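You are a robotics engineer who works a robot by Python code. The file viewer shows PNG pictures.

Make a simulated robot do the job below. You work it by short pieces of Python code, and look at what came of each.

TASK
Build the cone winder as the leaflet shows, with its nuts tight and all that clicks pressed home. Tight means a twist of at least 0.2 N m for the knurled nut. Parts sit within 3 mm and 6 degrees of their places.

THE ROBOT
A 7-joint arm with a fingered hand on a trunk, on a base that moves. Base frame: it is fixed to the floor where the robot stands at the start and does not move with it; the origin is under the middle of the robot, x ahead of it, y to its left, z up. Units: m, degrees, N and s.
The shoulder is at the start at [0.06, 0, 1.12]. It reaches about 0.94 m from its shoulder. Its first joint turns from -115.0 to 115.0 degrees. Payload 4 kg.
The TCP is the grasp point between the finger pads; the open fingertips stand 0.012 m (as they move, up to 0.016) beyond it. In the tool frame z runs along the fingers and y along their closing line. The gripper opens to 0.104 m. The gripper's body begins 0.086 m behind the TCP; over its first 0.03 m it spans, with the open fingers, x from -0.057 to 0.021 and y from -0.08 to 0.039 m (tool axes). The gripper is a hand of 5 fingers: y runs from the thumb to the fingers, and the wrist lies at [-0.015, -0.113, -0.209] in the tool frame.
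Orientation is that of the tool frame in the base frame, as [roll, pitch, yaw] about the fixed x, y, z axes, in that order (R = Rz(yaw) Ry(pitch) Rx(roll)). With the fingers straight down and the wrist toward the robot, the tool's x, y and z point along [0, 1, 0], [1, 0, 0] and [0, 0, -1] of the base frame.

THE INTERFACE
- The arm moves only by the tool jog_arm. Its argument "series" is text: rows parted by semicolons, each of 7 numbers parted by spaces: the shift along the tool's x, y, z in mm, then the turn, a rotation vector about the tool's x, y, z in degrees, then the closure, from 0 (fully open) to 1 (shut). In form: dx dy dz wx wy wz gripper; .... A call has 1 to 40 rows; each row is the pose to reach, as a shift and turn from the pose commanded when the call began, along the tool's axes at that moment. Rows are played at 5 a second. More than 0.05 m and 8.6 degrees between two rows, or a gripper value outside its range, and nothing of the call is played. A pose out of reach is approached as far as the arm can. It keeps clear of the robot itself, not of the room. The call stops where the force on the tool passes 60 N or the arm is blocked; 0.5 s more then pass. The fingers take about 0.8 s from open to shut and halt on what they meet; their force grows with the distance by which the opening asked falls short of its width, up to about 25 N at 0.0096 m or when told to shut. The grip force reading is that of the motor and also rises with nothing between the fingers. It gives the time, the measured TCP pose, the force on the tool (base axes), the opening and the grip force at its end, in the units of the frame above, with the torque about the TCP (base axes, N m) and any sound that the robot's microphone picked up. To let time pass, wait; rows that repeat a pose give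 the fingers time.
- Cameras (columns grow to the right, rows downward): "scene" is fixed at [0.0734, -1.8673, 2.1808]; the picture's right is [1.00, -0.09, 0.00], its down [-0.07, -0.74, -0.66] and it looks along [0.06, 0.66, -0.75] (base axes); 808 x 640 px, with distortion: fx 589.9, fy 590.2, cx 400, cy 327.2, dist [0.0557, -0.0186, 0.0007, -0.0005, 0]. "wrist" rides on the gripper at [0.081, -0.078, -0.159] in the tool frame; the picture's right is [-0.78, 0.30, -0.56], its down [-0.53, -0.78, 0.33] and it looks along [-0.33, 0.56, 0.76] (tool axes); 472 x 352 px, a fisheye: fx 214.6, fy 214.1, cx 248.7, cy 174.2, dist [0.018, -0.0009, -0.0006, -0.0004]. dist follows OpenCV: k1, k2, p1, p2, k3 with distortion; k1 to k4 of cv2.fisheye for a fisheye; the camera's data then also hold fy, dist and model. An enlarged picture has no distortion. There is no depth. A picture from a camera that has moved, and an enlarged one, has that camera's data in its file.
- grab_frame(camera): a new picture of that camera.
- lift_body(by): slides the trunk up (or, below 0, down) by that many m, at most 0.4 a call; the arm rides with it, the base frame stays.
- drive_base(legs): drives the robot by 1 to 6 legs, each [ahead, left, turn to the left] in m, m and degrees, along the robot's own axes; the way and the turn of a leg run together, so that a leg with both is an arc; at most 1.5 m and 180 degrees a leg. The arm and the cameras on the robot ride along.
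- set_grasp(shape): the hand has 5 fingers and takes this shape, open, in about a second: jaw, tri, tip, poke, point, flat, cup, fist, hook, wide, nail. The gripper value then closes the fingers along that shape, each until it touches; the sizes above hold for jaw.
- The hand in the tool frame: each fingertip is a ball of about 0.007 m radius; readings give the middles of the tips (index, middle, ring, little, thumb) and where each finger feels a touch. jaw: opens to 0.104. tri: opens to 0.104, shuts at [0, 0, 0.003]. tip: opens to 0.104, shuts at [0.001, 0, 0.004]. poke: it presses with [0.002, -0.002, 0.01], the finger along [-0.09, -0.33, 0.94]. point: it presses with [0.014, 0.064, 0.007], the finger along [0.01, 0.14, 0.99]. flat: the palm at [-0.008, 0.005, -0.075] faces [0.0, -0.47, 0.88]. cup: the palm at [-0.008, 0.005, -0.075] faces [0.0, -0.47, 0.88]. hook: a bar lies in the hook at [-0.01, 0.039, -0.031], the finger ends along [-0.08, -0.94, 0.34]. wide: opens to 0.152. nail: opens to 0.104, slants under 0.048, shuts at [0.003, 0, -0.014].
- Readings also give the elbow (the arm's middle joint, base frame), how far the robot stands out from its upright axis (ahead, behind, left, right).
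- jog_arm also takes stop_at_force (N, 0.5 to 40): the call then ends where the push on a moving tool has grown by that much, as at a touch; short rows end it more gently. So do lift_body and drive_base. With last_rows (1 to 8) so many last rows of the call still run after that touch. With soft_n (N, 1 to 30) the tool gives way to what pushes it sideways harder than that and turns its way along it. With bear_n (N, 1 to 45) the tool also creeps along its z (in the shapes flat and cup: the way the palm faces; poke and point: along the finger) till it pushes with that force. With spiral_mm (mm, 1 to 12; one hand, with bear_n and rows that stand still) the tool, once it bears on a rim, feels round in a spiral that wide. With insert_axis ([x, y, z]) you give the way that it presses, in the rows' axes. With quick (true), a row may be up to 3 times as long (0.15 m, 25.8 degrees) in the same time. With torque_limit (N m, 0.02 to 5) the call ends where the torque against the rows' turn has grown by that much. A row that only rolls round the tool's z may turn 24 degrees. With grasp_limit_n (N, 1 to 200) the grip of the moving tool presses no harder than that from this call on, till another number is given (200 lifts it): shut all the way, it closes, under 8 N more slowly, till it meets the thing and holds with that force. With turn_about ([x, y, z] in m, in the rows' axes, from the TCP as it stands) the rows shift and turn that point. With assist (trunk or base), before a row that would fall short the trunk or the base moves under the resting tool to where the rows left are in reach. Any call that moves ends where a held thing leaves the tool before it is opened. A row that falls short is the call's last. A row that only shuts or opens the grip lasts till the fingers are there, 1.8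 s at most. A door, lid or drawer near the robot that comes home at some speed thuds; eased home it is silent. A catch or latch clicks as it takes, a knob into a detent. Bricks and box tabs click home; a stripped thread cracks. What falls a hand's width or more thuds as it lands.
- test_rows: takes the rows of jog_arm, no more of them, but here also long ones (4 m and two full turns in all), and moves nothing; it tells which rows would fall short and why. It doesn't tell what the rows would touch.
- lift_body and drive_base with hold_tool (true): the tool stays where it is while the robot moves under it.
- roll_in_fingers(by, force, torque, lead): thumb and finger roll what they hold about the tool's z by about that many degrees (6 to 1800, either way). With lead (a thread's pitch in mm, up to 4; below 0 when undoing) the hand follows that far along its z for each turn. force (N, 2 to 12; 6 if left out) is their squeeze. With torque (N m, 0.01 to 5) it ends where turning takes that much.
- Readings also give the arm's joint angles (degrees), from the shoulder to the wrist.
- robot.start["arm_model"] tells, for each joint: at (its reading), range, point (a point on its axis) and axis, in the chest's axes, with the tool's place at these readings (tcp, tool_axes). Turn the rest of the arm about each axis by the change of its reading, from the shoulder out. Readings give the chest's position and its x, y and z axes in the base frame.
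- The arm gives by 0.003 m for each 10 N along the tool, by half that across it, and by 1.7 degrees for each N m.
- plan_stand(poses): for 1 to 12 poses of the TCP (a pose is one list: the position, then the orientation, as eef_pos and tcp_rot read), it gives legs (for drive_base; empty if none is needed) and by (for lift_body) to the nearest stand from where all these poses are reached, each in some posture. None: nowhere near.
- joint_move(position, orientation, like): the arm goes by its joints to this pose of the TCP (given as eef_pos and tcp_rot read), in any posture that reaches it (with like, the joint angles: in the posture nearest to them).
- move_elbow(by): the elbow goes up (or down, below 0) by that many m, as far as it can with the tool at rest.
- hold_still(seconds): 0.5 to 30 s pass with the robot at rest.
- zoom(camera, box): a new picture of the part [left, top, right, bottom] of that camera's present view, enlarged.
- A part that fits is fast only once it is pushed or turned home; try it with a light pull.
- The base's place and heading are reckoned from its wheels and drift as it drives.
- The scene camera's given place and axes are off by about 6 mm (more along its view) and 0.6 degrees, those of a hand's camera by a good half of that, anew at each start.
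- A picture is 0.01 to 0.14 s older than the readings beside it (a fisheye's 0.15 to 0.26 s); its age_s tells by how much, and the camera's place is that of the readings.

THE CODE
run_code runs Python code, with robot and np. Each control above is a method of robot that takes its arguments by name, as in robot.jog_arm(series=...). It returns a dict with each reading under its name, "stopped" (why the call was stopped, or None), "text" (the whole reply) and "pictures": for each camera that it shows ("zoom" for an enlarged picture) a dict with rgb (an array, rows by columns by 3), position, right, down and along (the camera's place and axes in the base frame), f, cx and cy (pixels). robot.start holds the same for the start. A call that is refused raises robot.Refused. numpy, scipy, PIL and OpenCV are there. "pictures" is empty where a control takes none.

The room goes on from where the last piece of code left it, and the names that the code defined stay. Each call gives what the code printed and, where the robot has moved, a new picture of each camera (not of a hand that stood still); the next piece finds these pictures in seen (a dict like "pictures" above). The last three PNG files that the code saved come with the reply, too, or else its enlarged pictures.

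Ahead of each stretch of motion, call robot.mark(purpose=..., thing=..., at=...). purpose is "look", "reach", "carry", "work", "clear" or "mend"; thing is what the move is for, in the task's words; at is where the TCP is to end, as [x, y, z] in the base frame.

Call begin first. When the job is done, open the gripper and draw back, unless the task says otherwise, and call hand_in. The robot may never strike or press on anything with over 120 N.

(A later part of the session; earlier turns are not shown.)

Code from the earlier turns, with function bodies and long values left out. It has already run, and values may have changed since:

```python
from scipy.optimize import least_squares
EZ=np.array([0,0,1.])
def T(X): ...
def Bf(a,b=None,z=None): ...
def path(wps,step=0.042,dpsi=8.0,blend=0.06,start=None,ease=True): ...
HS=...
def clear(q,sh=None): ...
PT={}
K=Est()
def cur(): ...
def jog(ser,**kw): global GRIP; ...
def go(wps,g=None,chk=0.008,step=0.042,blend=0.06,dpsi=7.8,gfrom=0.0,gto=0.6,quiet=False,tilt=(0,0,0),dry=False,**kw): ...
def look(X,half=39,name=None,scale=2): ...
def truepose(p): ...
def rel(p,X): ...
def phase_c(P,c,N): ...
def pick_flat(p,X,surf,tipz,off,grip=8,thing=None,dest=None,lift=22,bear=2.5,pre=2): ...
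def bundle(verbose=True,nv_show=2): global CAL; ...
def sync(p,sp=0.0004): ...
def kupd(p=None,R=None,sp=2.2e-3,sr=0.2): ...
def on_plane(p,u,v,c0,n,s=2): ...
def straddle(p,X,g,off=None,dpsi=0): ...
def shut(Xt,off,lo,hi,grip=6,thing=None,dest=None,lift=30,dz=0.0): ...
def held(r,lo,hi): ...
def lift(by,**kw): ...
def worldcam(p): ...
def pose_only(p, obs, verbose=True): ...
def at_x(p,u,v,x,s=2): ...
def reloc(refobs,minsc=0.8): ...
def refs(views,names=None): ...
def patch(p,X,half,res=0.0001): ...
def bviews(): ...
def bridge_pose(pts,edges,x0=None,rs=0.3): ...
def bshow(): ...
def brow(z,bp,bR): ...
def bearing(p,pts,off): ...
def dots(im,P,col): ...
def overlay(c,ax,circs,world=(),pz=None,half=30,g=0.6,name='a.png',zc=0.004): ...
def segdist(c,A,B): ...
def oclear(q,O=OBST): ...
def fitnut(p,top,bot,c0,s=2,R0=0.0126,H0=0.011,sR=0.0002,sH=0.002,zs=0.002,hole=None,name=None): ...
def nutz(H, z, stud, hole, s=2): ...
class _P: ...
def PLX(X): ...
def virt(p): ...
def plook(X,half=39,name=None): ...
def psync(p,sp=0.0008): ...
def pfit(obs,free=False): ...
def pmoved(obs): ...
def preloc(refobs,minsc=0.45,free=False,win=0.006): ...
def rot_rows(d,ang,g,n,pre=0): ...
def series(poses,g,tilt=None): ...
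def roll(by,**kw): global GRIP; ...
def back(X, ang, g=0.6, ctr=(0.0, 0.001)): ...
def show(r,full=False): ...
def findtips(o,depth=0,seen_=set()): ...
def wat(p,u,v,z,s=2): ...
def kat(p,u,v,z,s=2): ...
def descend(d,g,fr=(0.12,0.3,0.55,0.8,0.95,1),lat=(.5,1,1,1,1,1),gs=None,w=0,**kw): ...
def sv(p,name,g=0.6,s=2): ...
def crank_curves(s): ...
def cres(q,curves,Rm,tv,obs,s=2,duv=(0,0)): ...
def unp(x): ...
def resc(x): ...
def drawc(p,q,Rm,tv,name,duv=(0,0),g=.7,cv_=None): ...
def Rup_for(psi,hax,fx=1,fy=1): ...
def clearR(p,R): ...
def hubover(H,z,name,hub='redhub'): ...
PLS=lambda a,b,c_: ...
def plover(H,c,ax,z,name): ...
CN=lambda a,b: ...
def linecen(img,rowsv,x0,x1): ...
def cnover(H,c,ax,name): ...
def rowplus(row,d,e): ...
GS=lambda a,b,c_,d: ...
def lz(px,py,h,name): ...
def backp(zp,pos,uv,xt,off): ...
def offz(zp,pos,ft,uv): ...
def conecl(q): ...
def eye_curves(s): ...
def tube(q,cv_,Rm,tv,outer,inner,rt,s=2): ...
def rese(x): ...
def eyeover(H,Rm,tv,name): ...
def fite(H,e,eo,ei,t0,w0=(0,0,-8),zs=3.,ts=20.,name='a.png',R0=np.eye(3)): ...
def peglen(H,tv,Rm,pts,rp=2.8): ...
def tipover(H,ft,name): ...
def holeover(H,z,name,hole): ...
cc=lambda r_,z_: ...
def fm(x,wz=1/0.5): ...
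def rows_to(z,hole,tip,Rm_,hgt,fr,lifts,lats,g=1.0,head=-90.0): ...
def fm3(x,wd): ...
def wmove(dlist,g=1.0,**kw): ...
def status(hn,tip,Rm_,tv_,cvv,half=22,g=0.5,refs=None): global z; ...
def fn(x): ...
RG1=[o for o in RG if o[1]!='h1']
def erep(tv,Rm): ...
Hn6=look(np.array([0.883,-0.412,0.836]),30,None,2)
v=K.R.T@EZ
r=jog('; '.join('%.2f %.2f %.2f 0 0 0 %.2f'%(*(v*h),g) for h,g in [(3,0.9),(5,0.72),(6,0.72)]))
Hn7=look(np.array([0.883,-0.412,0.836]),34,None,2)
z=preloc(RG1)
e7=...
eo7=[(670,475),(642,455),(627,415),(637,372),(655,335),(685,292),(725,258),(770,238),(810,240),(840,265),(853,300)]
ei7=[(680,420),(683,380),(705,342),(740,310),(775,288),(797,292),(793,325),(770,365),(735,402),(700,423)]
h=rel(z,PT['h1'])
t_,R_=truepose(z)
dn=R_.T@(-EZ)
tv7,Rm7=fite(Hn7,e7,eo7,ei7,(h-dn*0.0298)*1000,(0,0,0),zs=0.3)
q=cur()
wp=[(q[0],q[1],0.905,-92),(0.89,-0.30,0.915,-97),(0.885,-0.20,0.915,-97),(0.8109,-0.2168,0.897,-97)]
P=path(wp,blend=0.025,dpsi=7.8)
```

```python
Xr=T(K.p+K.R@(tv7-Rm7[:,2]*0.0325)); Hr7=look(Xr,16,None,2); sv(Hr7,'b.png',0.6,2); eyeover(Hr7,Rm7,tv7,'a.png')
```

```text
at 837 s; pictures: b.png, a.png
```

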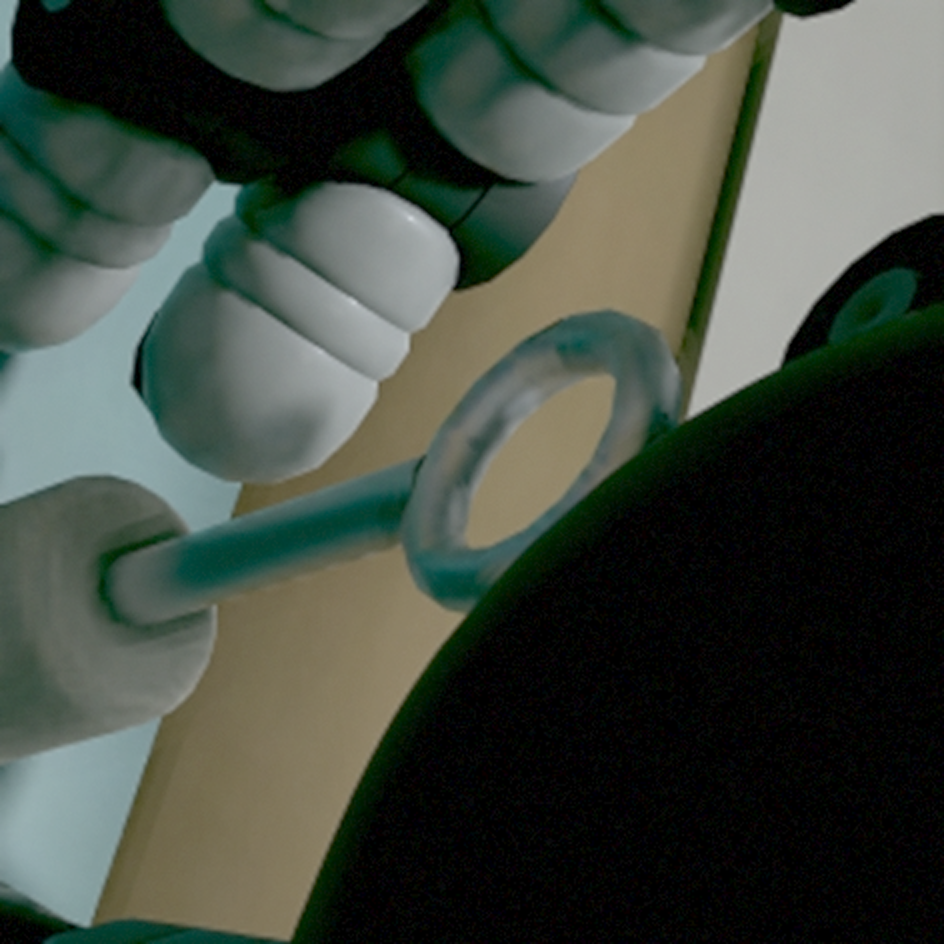

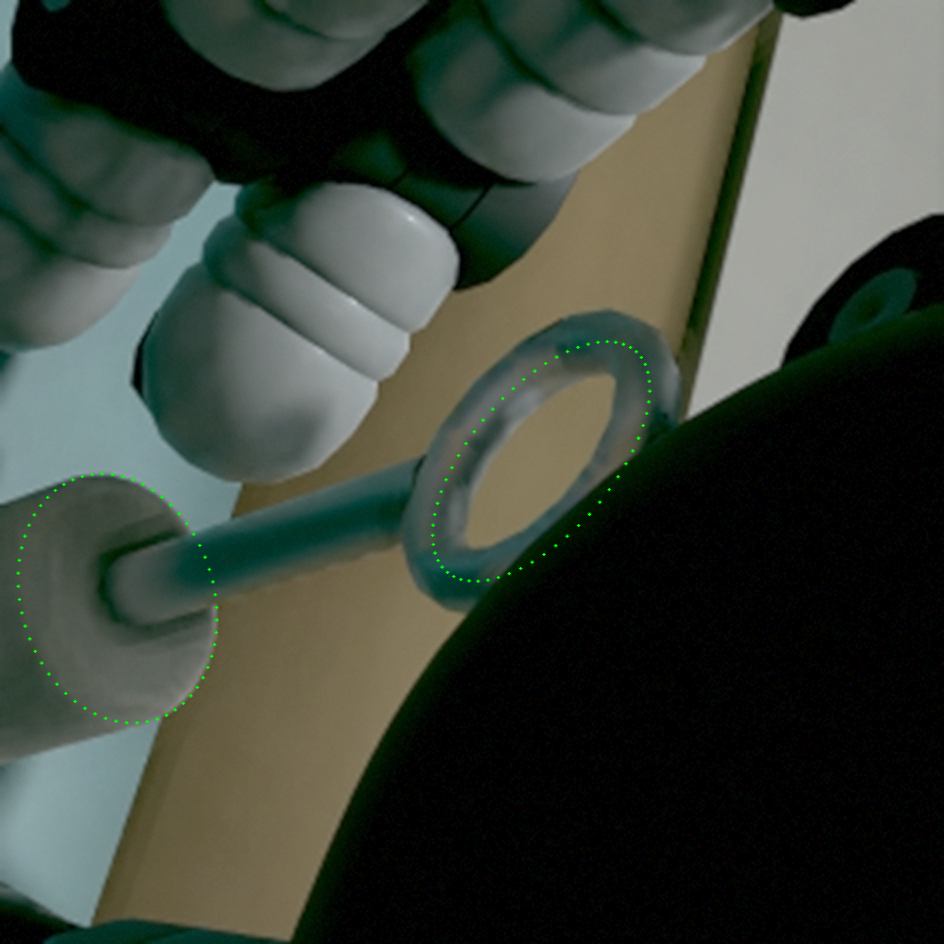

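```python
ei=[(470,545),(467,520),(474,490),(490,460),(515,428),(545,400),(580,379),(605,374),(615,385),(612,410),(598,445),(575,480),(545,512),(510,537),(485,548)]
eo=[(460,610),(430,598),(410,570),(402,535),(410,495),(430,445),(465,390),(510,350),(560,320),(605,309),(645,322),(672,355),(682,390)]
tv8,Rm8=fite(Hr7,dict(T=[(100,475),(140,485),(172,510),(216,625),(205,670),(175,708)]),eo,ei,tv7*1000,(1.64,2.69,5.5),zs=0.5,ts=0.3,name=None); erep(tv8,Rm8)
q=cur()
wp=[(0.8835,-0.4115,0.91,-90),(0.89,-0.30,0.915,-97),(0.88,-0.205,0.915,-97),(0.8109,-0.2168,0.897,-97)]
print(np.round(path(wp,blend=0.022,dpsi=7.8),4))
robot.mark(purpose='reach',thing='second eyelet',at=Bf(0.8109,-0.2168,0.8255).tolist())
r=go(wp,0.74,blend=0.022,gfrom=0.4,gto=0.8)
E2=look(np.array([0.8109,-0.2168,0.84]),34,None,2); sv(E2,'b.png',0.6,2)
```

```text
top [-2.18  2.41 -2.66] rot [1.85 2.75 5.32] sd [0.28 0.28 0.46 0.15 0.14 0.37] rms 0.72 axis [ 0.049 -0.03   0.998]
ring heading -93.2 axis world [-0.     0.005 -1.   ] base centre tool [-0.71  1.51 27.09]
[[  0.8843  -0.4114   0.8373 -88.6567]
 [  0.884   -0.4115   0.8695 -89.2518]
 [  0.8839  -0.405    0.9057 -90.3209]
 [  0.886   -0.3684   0.9119 -92.7051]
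 [  0.8882  -0.3306   0.9136 -95.0789]
 [  0.8888  -0.2927   0.9149 -96.8449]
 [  0.8853  -0.255    0.915  -97.    ]
 [  0.88    -0.2176   0.9147 -97.    ]
 [  0.8471  -0.2106   0.9064 -97.    ]
 [  0.8218  -0.2149   0.8998 -97.    ]
 [  0.8109  -0.2168   0.897  -97.    ]]
rows 11 min leaf/back/left/cup/reach [0.03  0.073 0.44  0.082 0.105] [10  5  8  4  7]
t 839.9 T [ 0.8112 -0.2174  0.8993] psi -96.7 zax [-0. -0.] F [-0.4  0.5  0.3] M [-0.02 -0.01  0.03] op 0.0259 gf 0.0 stop None
   est [  0.8109  -0.2169   0.8974 -96.928 ] innov mm [ 0.3 -0.6  2.3]
   q [-42.0, 72.5, -46.6, 81.9, 13.3, 51.8, 104.1] elbow [0.5503 0.0019 1.3223] ideal [ 0.6034 -0.1495  1.3853] armclear 0.157
at 840 s; pictures: scene, wrist, b.png
```

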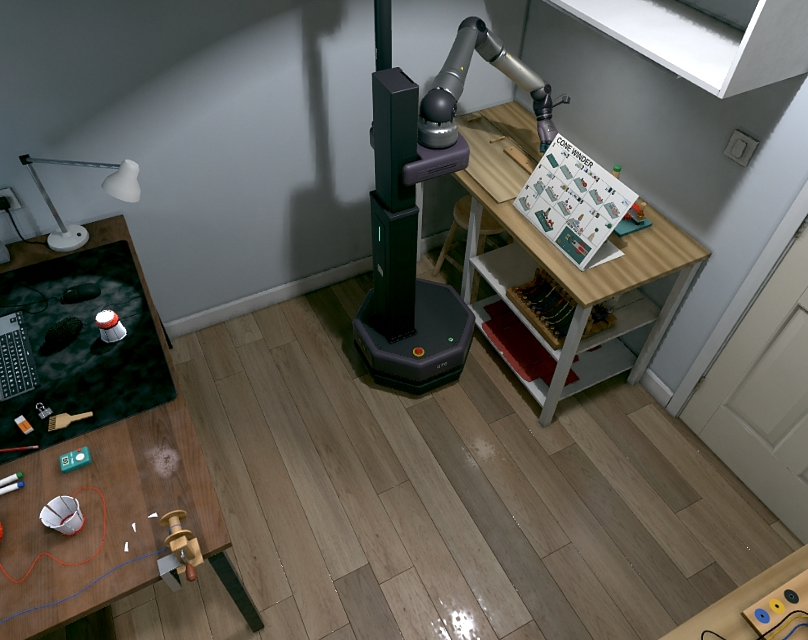

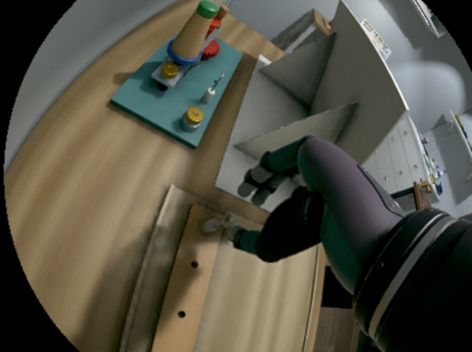

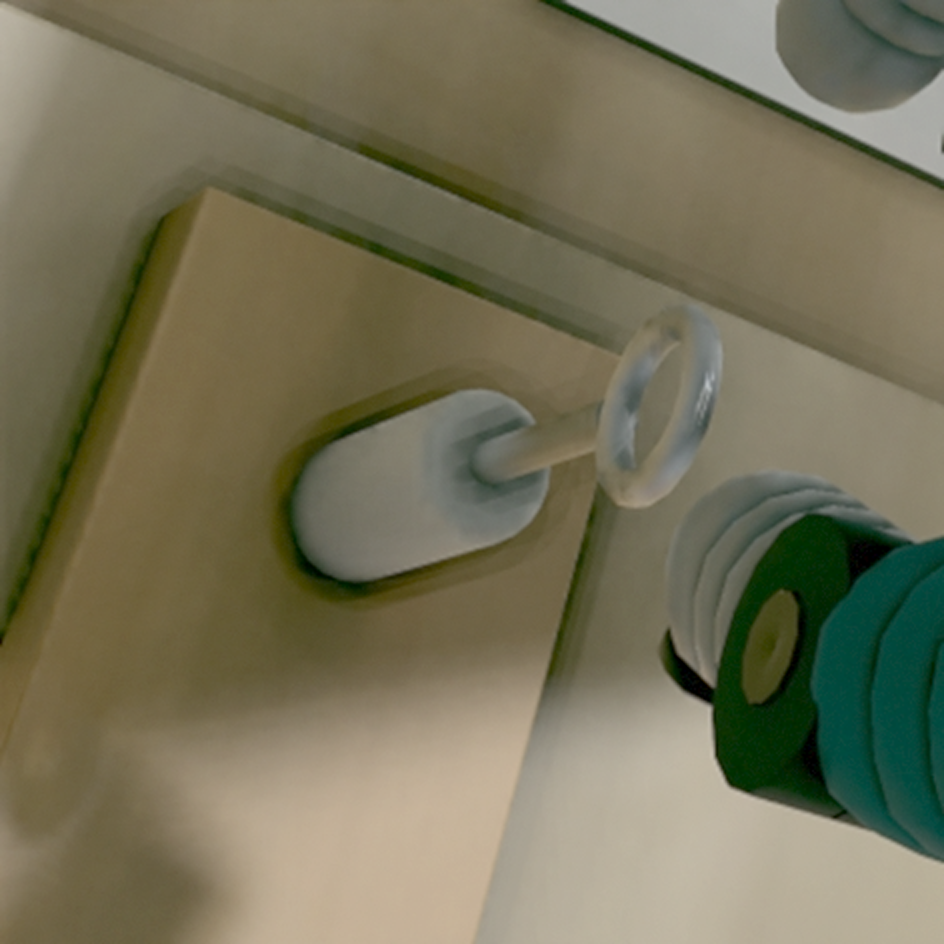

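```python
e=dict(T=[(475,389),(500,394),(522,406),(535,422),(550,475),(545,500),(530,523),(505,541)],B=[(325,447),(303,470),(292,505),(296,540),(312,565),(340,581),(365,582)])
eo=[(640,507),(612,498),(598,470),(596,435),(604,395),(620,358),(642,325),(670,306),(698,308),(717,330),(723,365),(716,410),(698,455),(672,490)]
ei=[(635,465),(634,435),(641,400),(657,368),(678,344),(683,360),(678,395),(664,430),(648,455)]
tvA,RmA=fite(E2,e,eo,ei,(0,0,68.4),(0,0,-7),zs=1.0,ts=3)
print('top world',T(K.p+K.R@tvA),'ring heading',np.degrees(np.arctan2(T(K.R@RmA[:,1])[1],T(K.R@RmA[:,1])[0])))
tvB,RmB=fite(E2,e,eo,ei,(0,0,68.4),(0,0,-7),zs=0.05,ts=3,name=None)
print(K.R.T@(-EZ))
```

```text
top [-0.51 -1.96 67.82] rot [  0.41  -0.09 -10.07] sd [0.34 0.32 0.91 0.16 0.15 0.75] rms 0.58 axis [-0.002 -0.007  1.   ]
top world [ 0.8106 -0.2153  0.8298] ring heading -86.7302345115079
top [-0.72 -1.77 68.4 ] rot [  0.47  -0.02 -10.11] sd [0.06 0.06 0.05 0.13 0.12 0.76] rms 0.59 axis [-0.001 -0.008  1.   ]
[-0.0012 -0.0031  1.    ]
at 840 s; pictures: a.png
```

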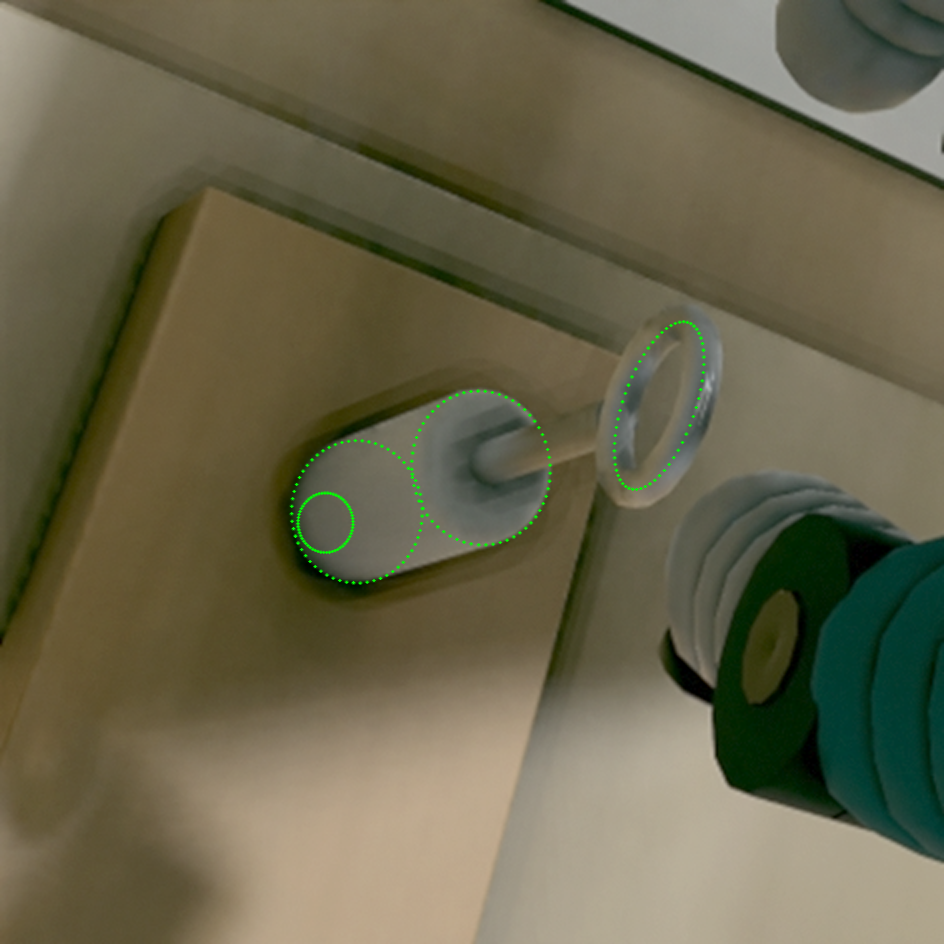

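```python
for ps in (-88,-92,-96,-100,-104):
    for zz_ in (0.82,0.87,0.915):
        qq=np.array([0.882,-0.474,zz_,ps]); print(ps,zz_,np.round(clear(qq),3),min(conecl(qq)))
r=descend((0.1,-2.1,71.6),0.76,stop_at_force=None) if False else descend((0.1,-2.1,71.6),0.76)
E3=look(np.array([0.8109,-0.216,0.84]),34,None,2); sv(E3,'b.png',0.6,2)
eyeover(E3,RmA,np.array([-0.7,0.3,-3.8])/1000,'a.png')
```

```text
-88 0.82 [0.017 0.092 0.638 0.118 0.091] 0.023
-88 0.87 [0.047 0.092 0.635 0.105 0.105] 0.034
-88 0.915 [0.046 0.092 0.632 0.09  0.114] 0.048
-92 0.82 [0.021 0.086 0.636 0.12  0.084] 0.021
-92 0.87 [0.052 0.086 0.634 0.105 0.098] 0.031
-92 0.915 [0.048 0.086 0.631 0.09  0.107] 0.046
-96 0.82 [0.025 0.081 0.635 0.123 0.077] 0.019
-96 0.87 [0.057 0.081 0.633 0.106 0.091] 0.028
-96 0.915 [0.05  0.081 0.63  0.091 0.099] 0.044
-100 0.82 [0.028 0.077 0.635 0.127 0.07 ] 0.018
-100 0.87 [0.062 0.077 0.633 0.108 0.083] 0.025
-100 0.915 [0.053 0.077 0.63  0.092 0.092] 0.041
-104 0.82 [0.031 0.073 0.634 0.132 0.062] 0.017
-104 0.87 [0.065 0.073 0.632 0.11  0.075] 0.023
-104 0.915 [0.055 0.073 0.63  0.094 0.084] 0.039
t 841.4 T [ 0.8099 -0.2143  0.8275] psi -96.7 zax [-0.002 -0.002] F [0.2 0.  0.1] M [ 0.02 -0.03  0.02] op 0.0238 gf 0.1 stop None
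   est [  0.811   -0.2151   0.8262 -96.7868] innov mm [-1.3  0.9  1.5]
    [[0.0076, 0.0195, 0.0046], [-0.0094, 0.0201, 0.0036], [-0.025, -0.0069, -0.0556], [-0.0361, -0.0078, -0.0622], [0.0001, -0.0209, 0.0022]] None
at 841 s; pictures: scene, wrist, b.png, a.png
```

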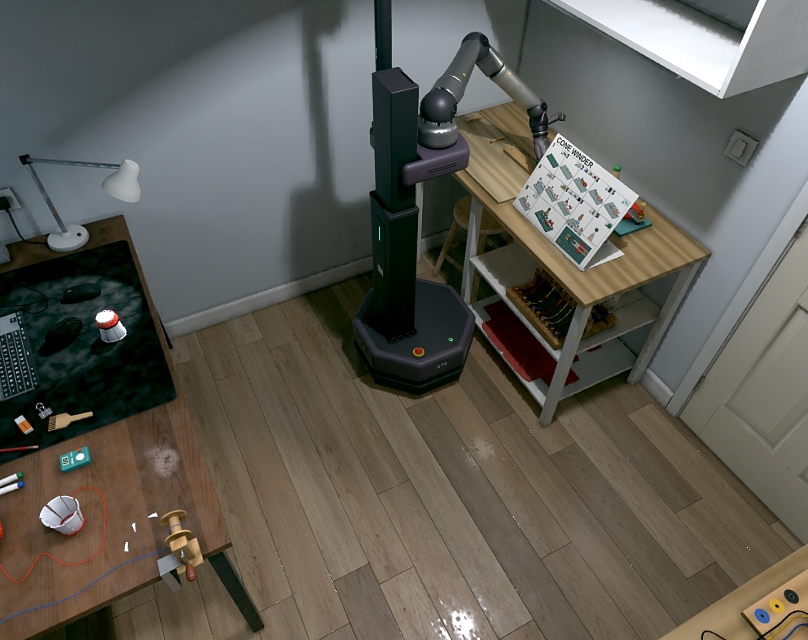

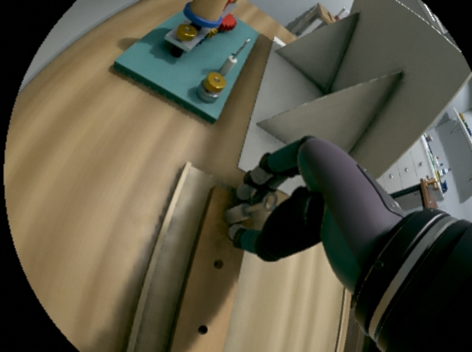

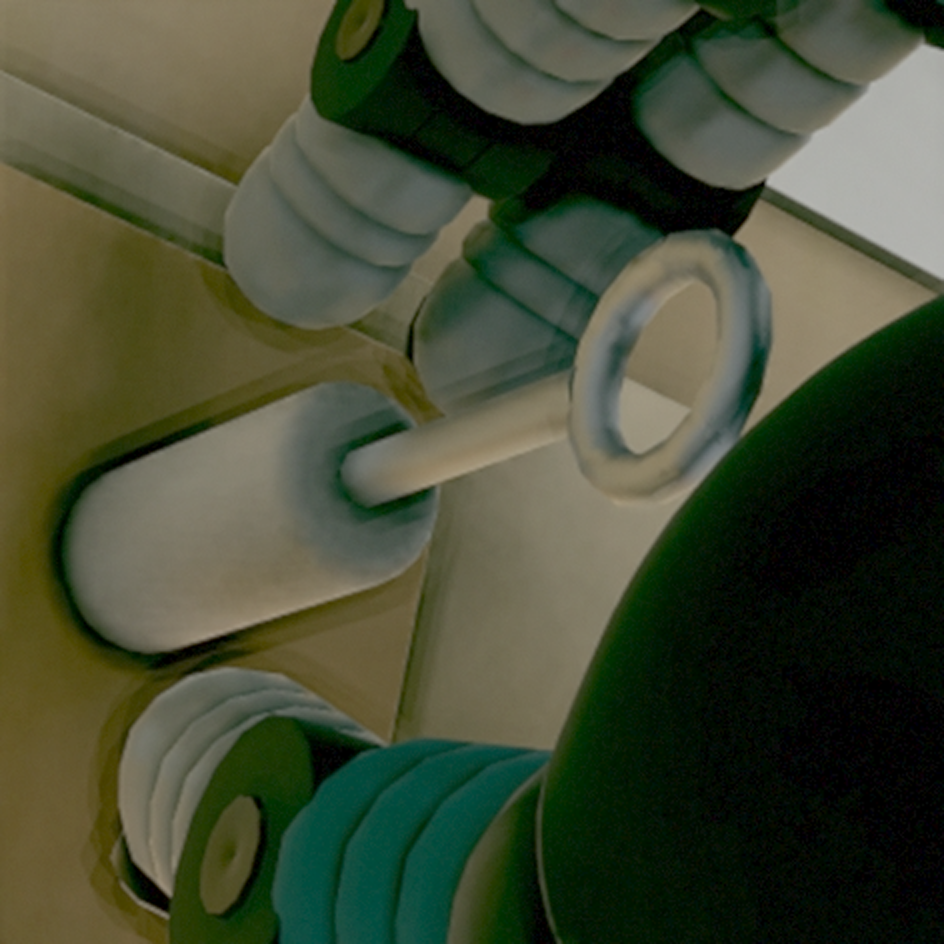

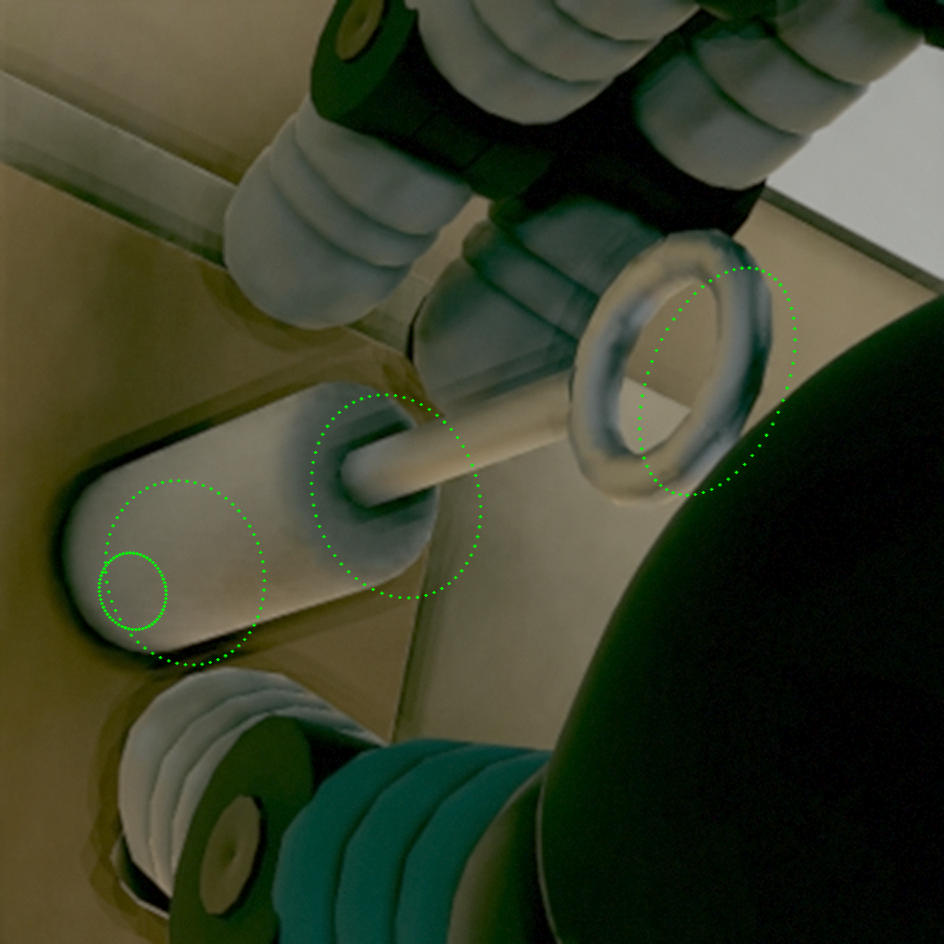

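```python
e=dict(T=[(335,381),(370,388),(400,405),(438,500),(433,535),(415,562),(390,580)],B=[(100,476),(75,500),(63,540),(66,580),(85,618),(115,643),(150,653)])
eo=[(640,498),(605,492),(580,468),(569,425),(572,375),(585,330),(610,287),(645,250),(685,231),(720,232),(752,257),(771,300),(771,345),(760,395),(742,435)]
ei=[(635,453),(622,435),(618,400),(626,362),(645,325),(672,295),(697,279),(715,295),(719,330),(712,372),(695,408),(668,438)]
tvC,RmC=fite(E3,e,eo,ei,(0,0,-3.0),(0,0,-10),zs=1.0,ts=3)
_=fite(E3,e,eo,ei,(0,0,-3.0),(0,0,-10),zs=0.05,ts=3,name=None)
print('top world',T(K.p+K.R@tvC))
```

```text
top [ 1.98  0.19 -2.32] rot [  0.54   0.38 -10.12] sd [0.34 0.35 0.66 0.18 0.19 0.6 ] rms 0.87 axis [ 0.006 -0.01   1.   ]
top [ 2.33 -0.16 -3.  ] rot [ 0.39  0.22 -9.99] sd [0.05 0.06 0.05 0.11 0.09 0.6 ] rms 0.93 axis [ 0.003 -0.007  1.   ]
top world [ 0.8129 -0.2156  0.8285]
at 841 s; pictures: a.png
```

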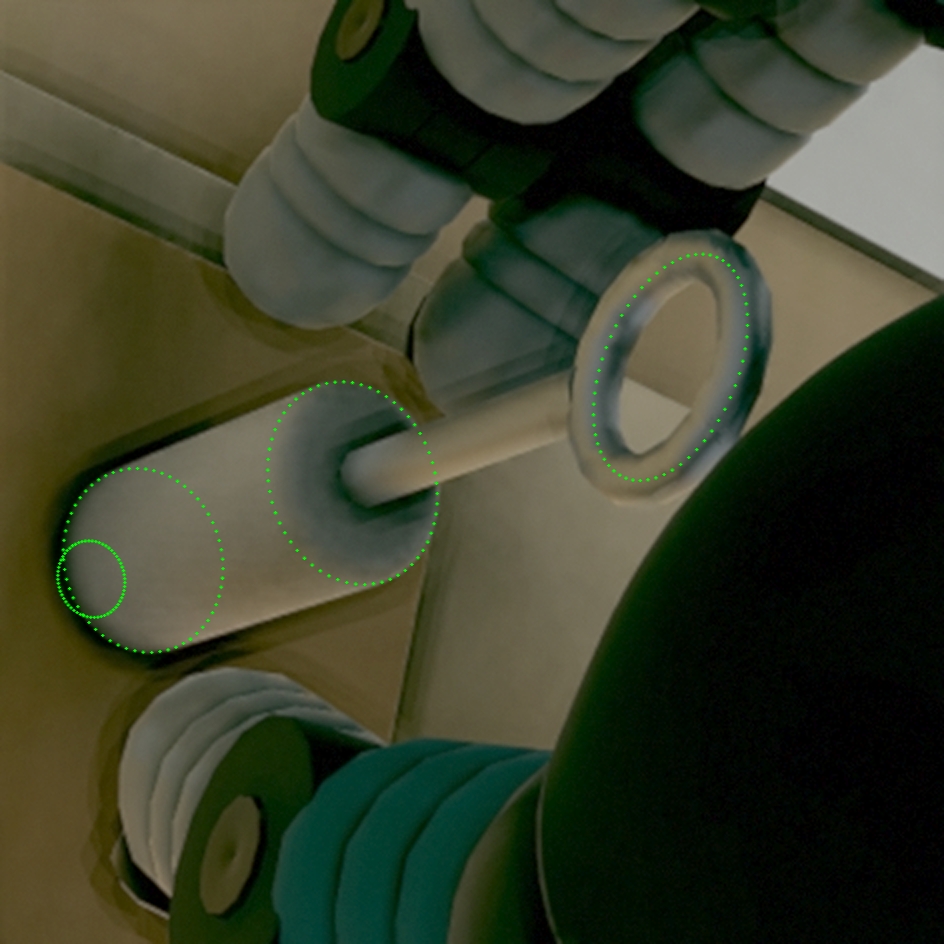

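```python
r=jog('1.4 0 1.0 0 0 0 0.79; 2.2 0 1.6 0 0 0 0.83; 2.2 0 1.6 0 0 0 1; 2.2 0 1.6 0 0 0 1; 2.2 0 1.6 0 0 0 1',grasp_limit_n=11)
print(r['fingertips'],r.get('touch'))
E4=look(np.array([0.8119,-0.2156,0.842]),34,None,2); sv(E4,'b.png',0.6,2)
```

```text
t 843.6 T [ 0.8119 -0.216   0.8272] psi -96.7 zax [-0.002 -0.002] F [-0.4 -0.1  0.8] M [-0.01  0.    0.01] op 0.0036 gf 7.6 stop None
   est [  0.813   -0.2156   0.8249 -96.7742] innov mm [-1.2 -0.5  2.6]
[[0.0092, 0.0078, 0.0035], [-0.0078, 0.0091, 0.0043], [-0.0249, -0.0065, -0.0609], [-0.0356, -0.0079, -0.0668], [-0.0009, -0.0118, 0.0034]] [[0.0051, 0.0049, 0.0037], [-0.0057, 0.0057, 0.0034], None, None, [0.0002, -0.0067, 0.0027]]
at 844 s; pictures: scene, wrist, b.png
```

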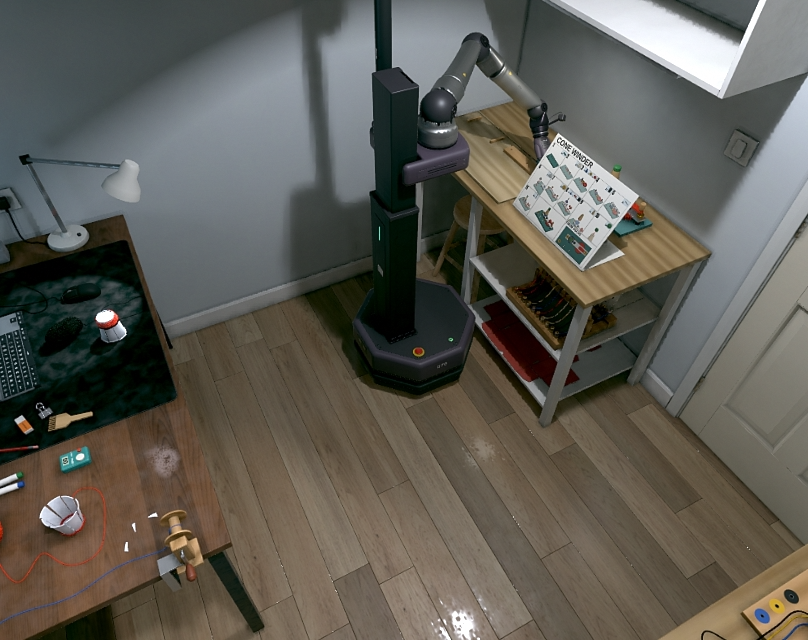

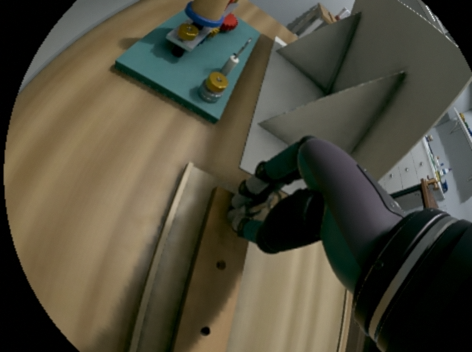

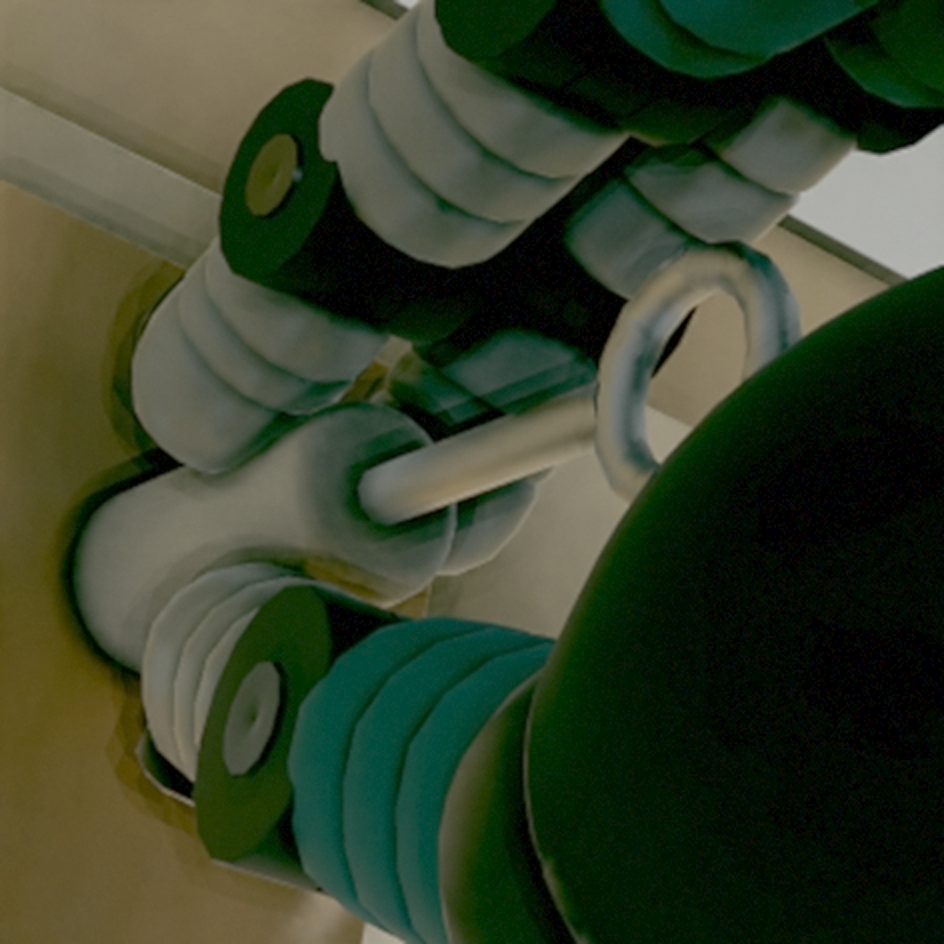

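```python
robot.mark(purpose='carry',thing='second eyelet',at=Bf(0.882,-0.474,0.820).tolist())
v=K.R.T@EZ
r=jog('; '.join('%.2f %.2f %.2f 0 0 0 1'%tuple(v*h) for h in (4,11,24,38,46)))
print(r['fingertips'],r.get('touch'))
E5=look(T(K.p+K.R@np.array([0,0,-0.008])),36,None,2); sv(E5,'b.png',0.6,2)
print(HS)
```

```text
t 845.3 T [ 0.8129 -0.2174  0.8739] psi -96.7 zax [-0.    -0.002] F [ 0.5 -0.9 -0.4] M [0. 0. 0.] op 0.0034 gf 7.4 stop None
   est [  0.8129  -0.2157   0.8713 -96.8289] innov mm [-0.1 -2.   2.9]
[[0.0086, 0.0075, 0.0048], [-0.0078, 0.0091, 0.0043], [-0.0248, -0.0055, -0.0645], [-0.037, -0.0048, -0.0698], [-0.0009, -0.0118, 0.0034]] [[0.0049, 0.0054, 0.0057], [-0.0049, 0.0065, 0.0049], None, None, [0.0007, -0.0054, 0.0024]]
[((0, 0, -0.005), 0.02), ((-0.03, 0.03, -0.03), 0.028), ((-0.017, 0.02, -0.07), 0.045), ((0, -0.04, -0.06), 0.025), ((-0.017, -0.03, -0.11), 0.045), ((-0.015, -0.071, -0.153), 0.045), ((-0.015, -0.113, -0.209), 0.042), ((0.081, -0.078, -0.159), 0.028)]
at 845 s; pictures: scene, wrist, b.png
```

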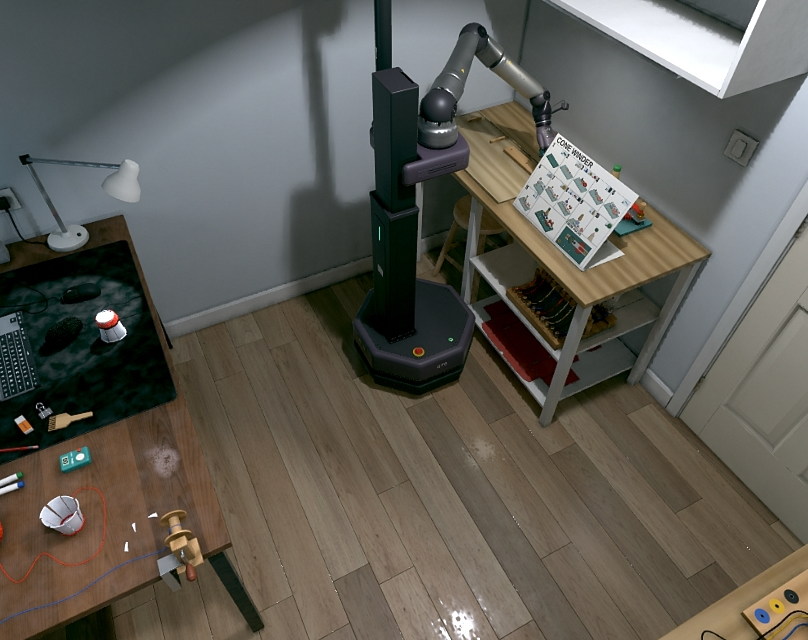

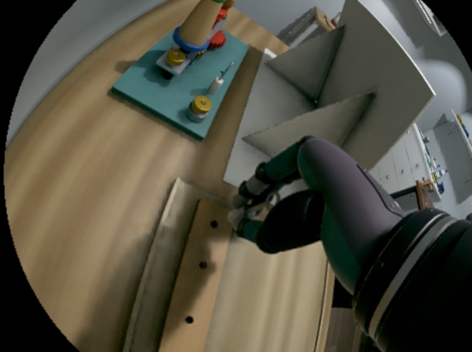

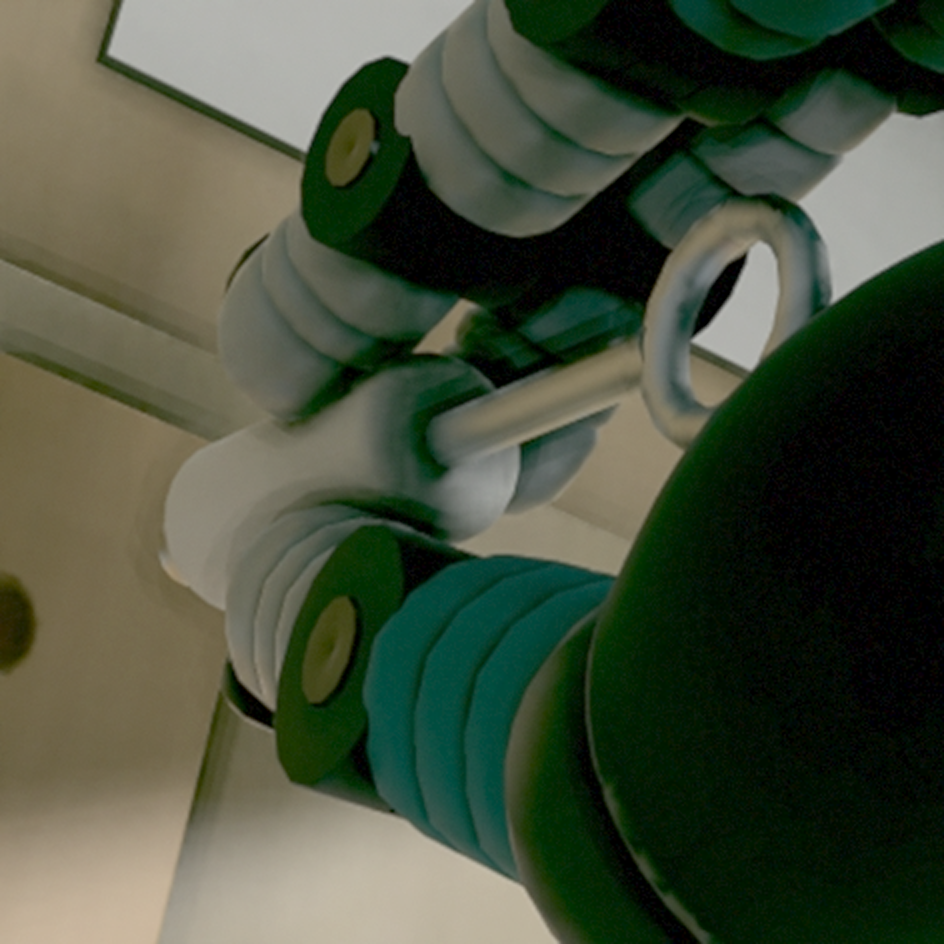

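```python
e=dict(T=[(430,353),(460,362),(485,378),(520,455),(517,490),(500,520),(475,538)],B=[(200,448),(178,470),(166,500),(165,535),(175,560),(195,590),(222,608)])
eo=[(685,449),(660,428),(645,395),(641,350),(648,305),(665,262),(692,228),(725,201),(760,195),(795,205),(820,235),(830,275),(830,305)]
ei=[(714,404),(697,398),(690,365),(694,325),(710,288),(735,260),(760,242),(776,258),(779,295),(772,330),(757,365)]
tvD,RmD=fite(E5,e,eo,ei,(0,0,-2.5),(0,0,-10),zs=2.0,ts=10)
for zt in (-1,-2,-3,-4):
    tv_,Rm_=fite(E5,e,eo,ei,(0,0,zt),(0,0,-10),zs=0.05,ts=10,name=None); print('   at pinch',np.round((tv_+Rm_[:,2]*(0.0043-tv_[2]))*1000,2),'base',np.round((tv_+Rm_[:,2]*0.0298)*1000,2))
Pc=np.array([[4.9,5.4],[-4.9,6.5],[0.7,-5.4]]); so=least_squares(lambda x: np.linalg.norm(Pc-x[:2],axis=1)-x[2],[0,0,7]); print(so.x)
wp=[(0.835,-0.222,0.905,-95),(0.888,-0.275,0.918,-93),(0.884,-0.474,0.915,-89),(0.882,-0.474,0.862,-89)]
go(wp,1.0,blend=0.025,dry=True); P=path(wp,blend=0.025,dpsi=7.8); print(np.round(P,3)); print([float(min(conecl(p))) for p in P])
```

```text
top [-0.61  0.97 -3.22] rot [  1.83  -0.69 -11.67] sd [0.42 0.43 0.8  0.22 0.26 0.88] rms 1.07 axis [-0.015 -0.03   0.999]
top [-1.74  2.14 -1.01] rot [  2.32  -0.06 -11.73] sd [0.08 0.06 0.05 0.12 0.14 0.86] rms 1.28 axis [-0.005 -0.04   0.999]
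   at pinch [-1.77  1.93  4.3 ] base [-1.89  0.95 28.77]
top [-1.23  1.61 -2.  ] rot [  2.1   -0.35 -11.71] sd [0.08 0.06 0.05 0.12 0.14 0.85] rms 1.16 axis [-0.01  -0.036  0.999]
   at pinch [-1.29  1.39  4.3 ] base [-1.52  0.55 27.77]
top [-0.72  1.08 -3.  ] rot [  1.88  -0.63 -11.69] sd [0.08 0.06 0.05 0.12 0.14 0.87] rms 1.08 axis [-0.014 -0.031  0.999]
   at pinch [-0.83  0.85  4.3 ] base [-1.14  0.15 26.78]
top [-0.2   0.56 -4.  ] rot [  1.65  -0.9  -11.5 ] sd [0.08 0.06 0.05 0.13 0.13 0.88] rms 1.06 axis [-0.019 -0.027  0.999]
   at pinch [-0.36  0.33  4.3 ] base [-0.76 -0.25 25.79]
[-0.5228  1.2922  6.803 ]
rows 11 min leaf/back/left/cup/reach [0.042 0.081 0.447 0.08  0.101] [ 0  3  0  4 10]
every row is in reach
fingertips at the last pose, as now bent (base frame): [[1.004, -0.122, 0.856], [0.989, -0.129, 0.857], [0.968, -0.123, 0.926], [0.957, -0.128, 0.931], [0.988, -0.107, 0.859]]
[[  0.822  -0.218   0.886 -96.064]
 [  0.843  -0.231   0.906 -94.735]
 [  0.87   -0.257   0.914 -93.69 ]
 [  0.887  -0.29    0.918 -92.721]
 [  0.887  -0.328   0.917 -91.943]
 [  0.886  -0.366   0.917 -91.178]
 [  0.885  -0.404   0.916 -90.414]
 [  0.885  -0.442   0.915 -89.649]
 [  0.883  -0.473   0.9   -89.025]
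 [  0.882  -0.474   0.873 -89.   ]
 [  0.882  -0.474   0.862 -89.   ]]
[0.189, 0.169, 0.136, 0.102, 0.075, 0.055, 0.039, 0.035, 0.039, 0.033, 0.033]
at 845 s; pictures: scene, wrist, a.png
```

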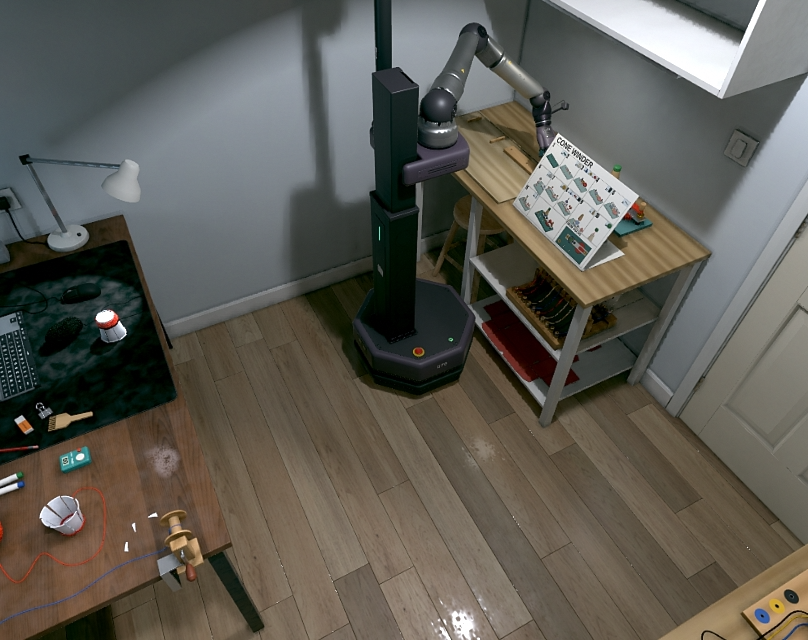

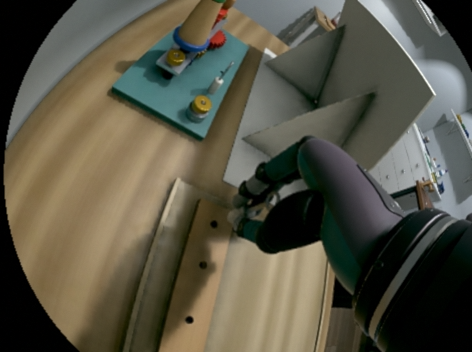

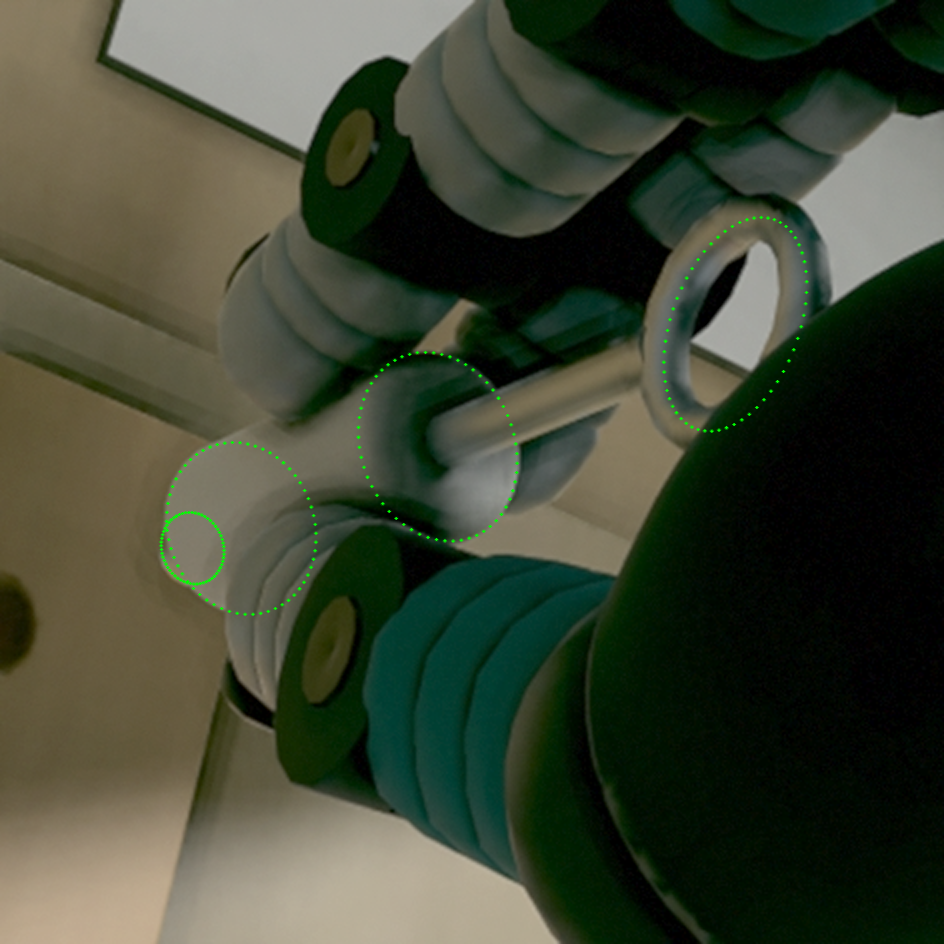

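```python
tvD,RmD=fite(E5,e,eo,ei,(0,0,-3.1),(0,0,-10),zs=0.05,ts=10,name=None); tipD=tvD+RmD[:,2]*0.0398; print(tipD*1000)
wp=[(0.835,-0.222,0.905,-95),(0.888,-0.275,0.918,-93),(0.8845,-0.474,0.917,-88),(0.883,-0.474,0.853,-88)]
r=go(wp,1.0,blend=0.025,tilt=(0,0,0))
print(r['fingertips'],r.get('touch'))
E6=look(T(K.p+K.R@np.array([0,0,0.02])),45,None,2); sv(E6,'b.png',0.6,2); eyeover(E6,RmD,tvD,'a.png')
```

```text
top [-0.67  1.03 -3.1 ] rot [  1.86  -0.65 -11.68] sd [0.08 0.06 0.05 0.12 0.14 0.87] rms 1.08 axis [-0.015 -0.031  0.999]
[-1.253  -0.2024 36.6758]
rows 11 min leaf/back/left/cup/reach [0.038 0.08  0.447 0.08  0.1  ] [10  3  0  4 10]
t 847.9 T [ 0.8826 -0.4743  0.8508] psi -88.3 zax [0.002 0.004] F [0.3 0.1 0.1] M [ 0.01 -0.01  0.01] op 0.0038 gf 10.0 stop None
   est [  0.8829  -0.4741   0.8526 -88.0708] innov mm [-0.4 -0.3 -2.2]
   q [-7.7, 82.4, -44.1, 62.8, 11.2, 37.3, 80.3] elbow [ 0.6485 -0.1745  1.2627] ideal [ 0.6293 -0.3013  1.314 ] armclear 0.034
[[0.0086, 0.0075, 0.0048], [-0.0094, 0.009, 0.0032], [-0.0253, -0.0042, -0.0665], [-0.037, -0.0048, -0.0698], [0.0011, -0.0111, 0.0028]] [[0.0052, 0.0054, 0.0029], [-0.0048, 0.0059, 0.0044], None, None, [0.0012, -0.0064, 0.0034]]
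at 848 s; pictures: scene, wrist, b.png, a.png
```

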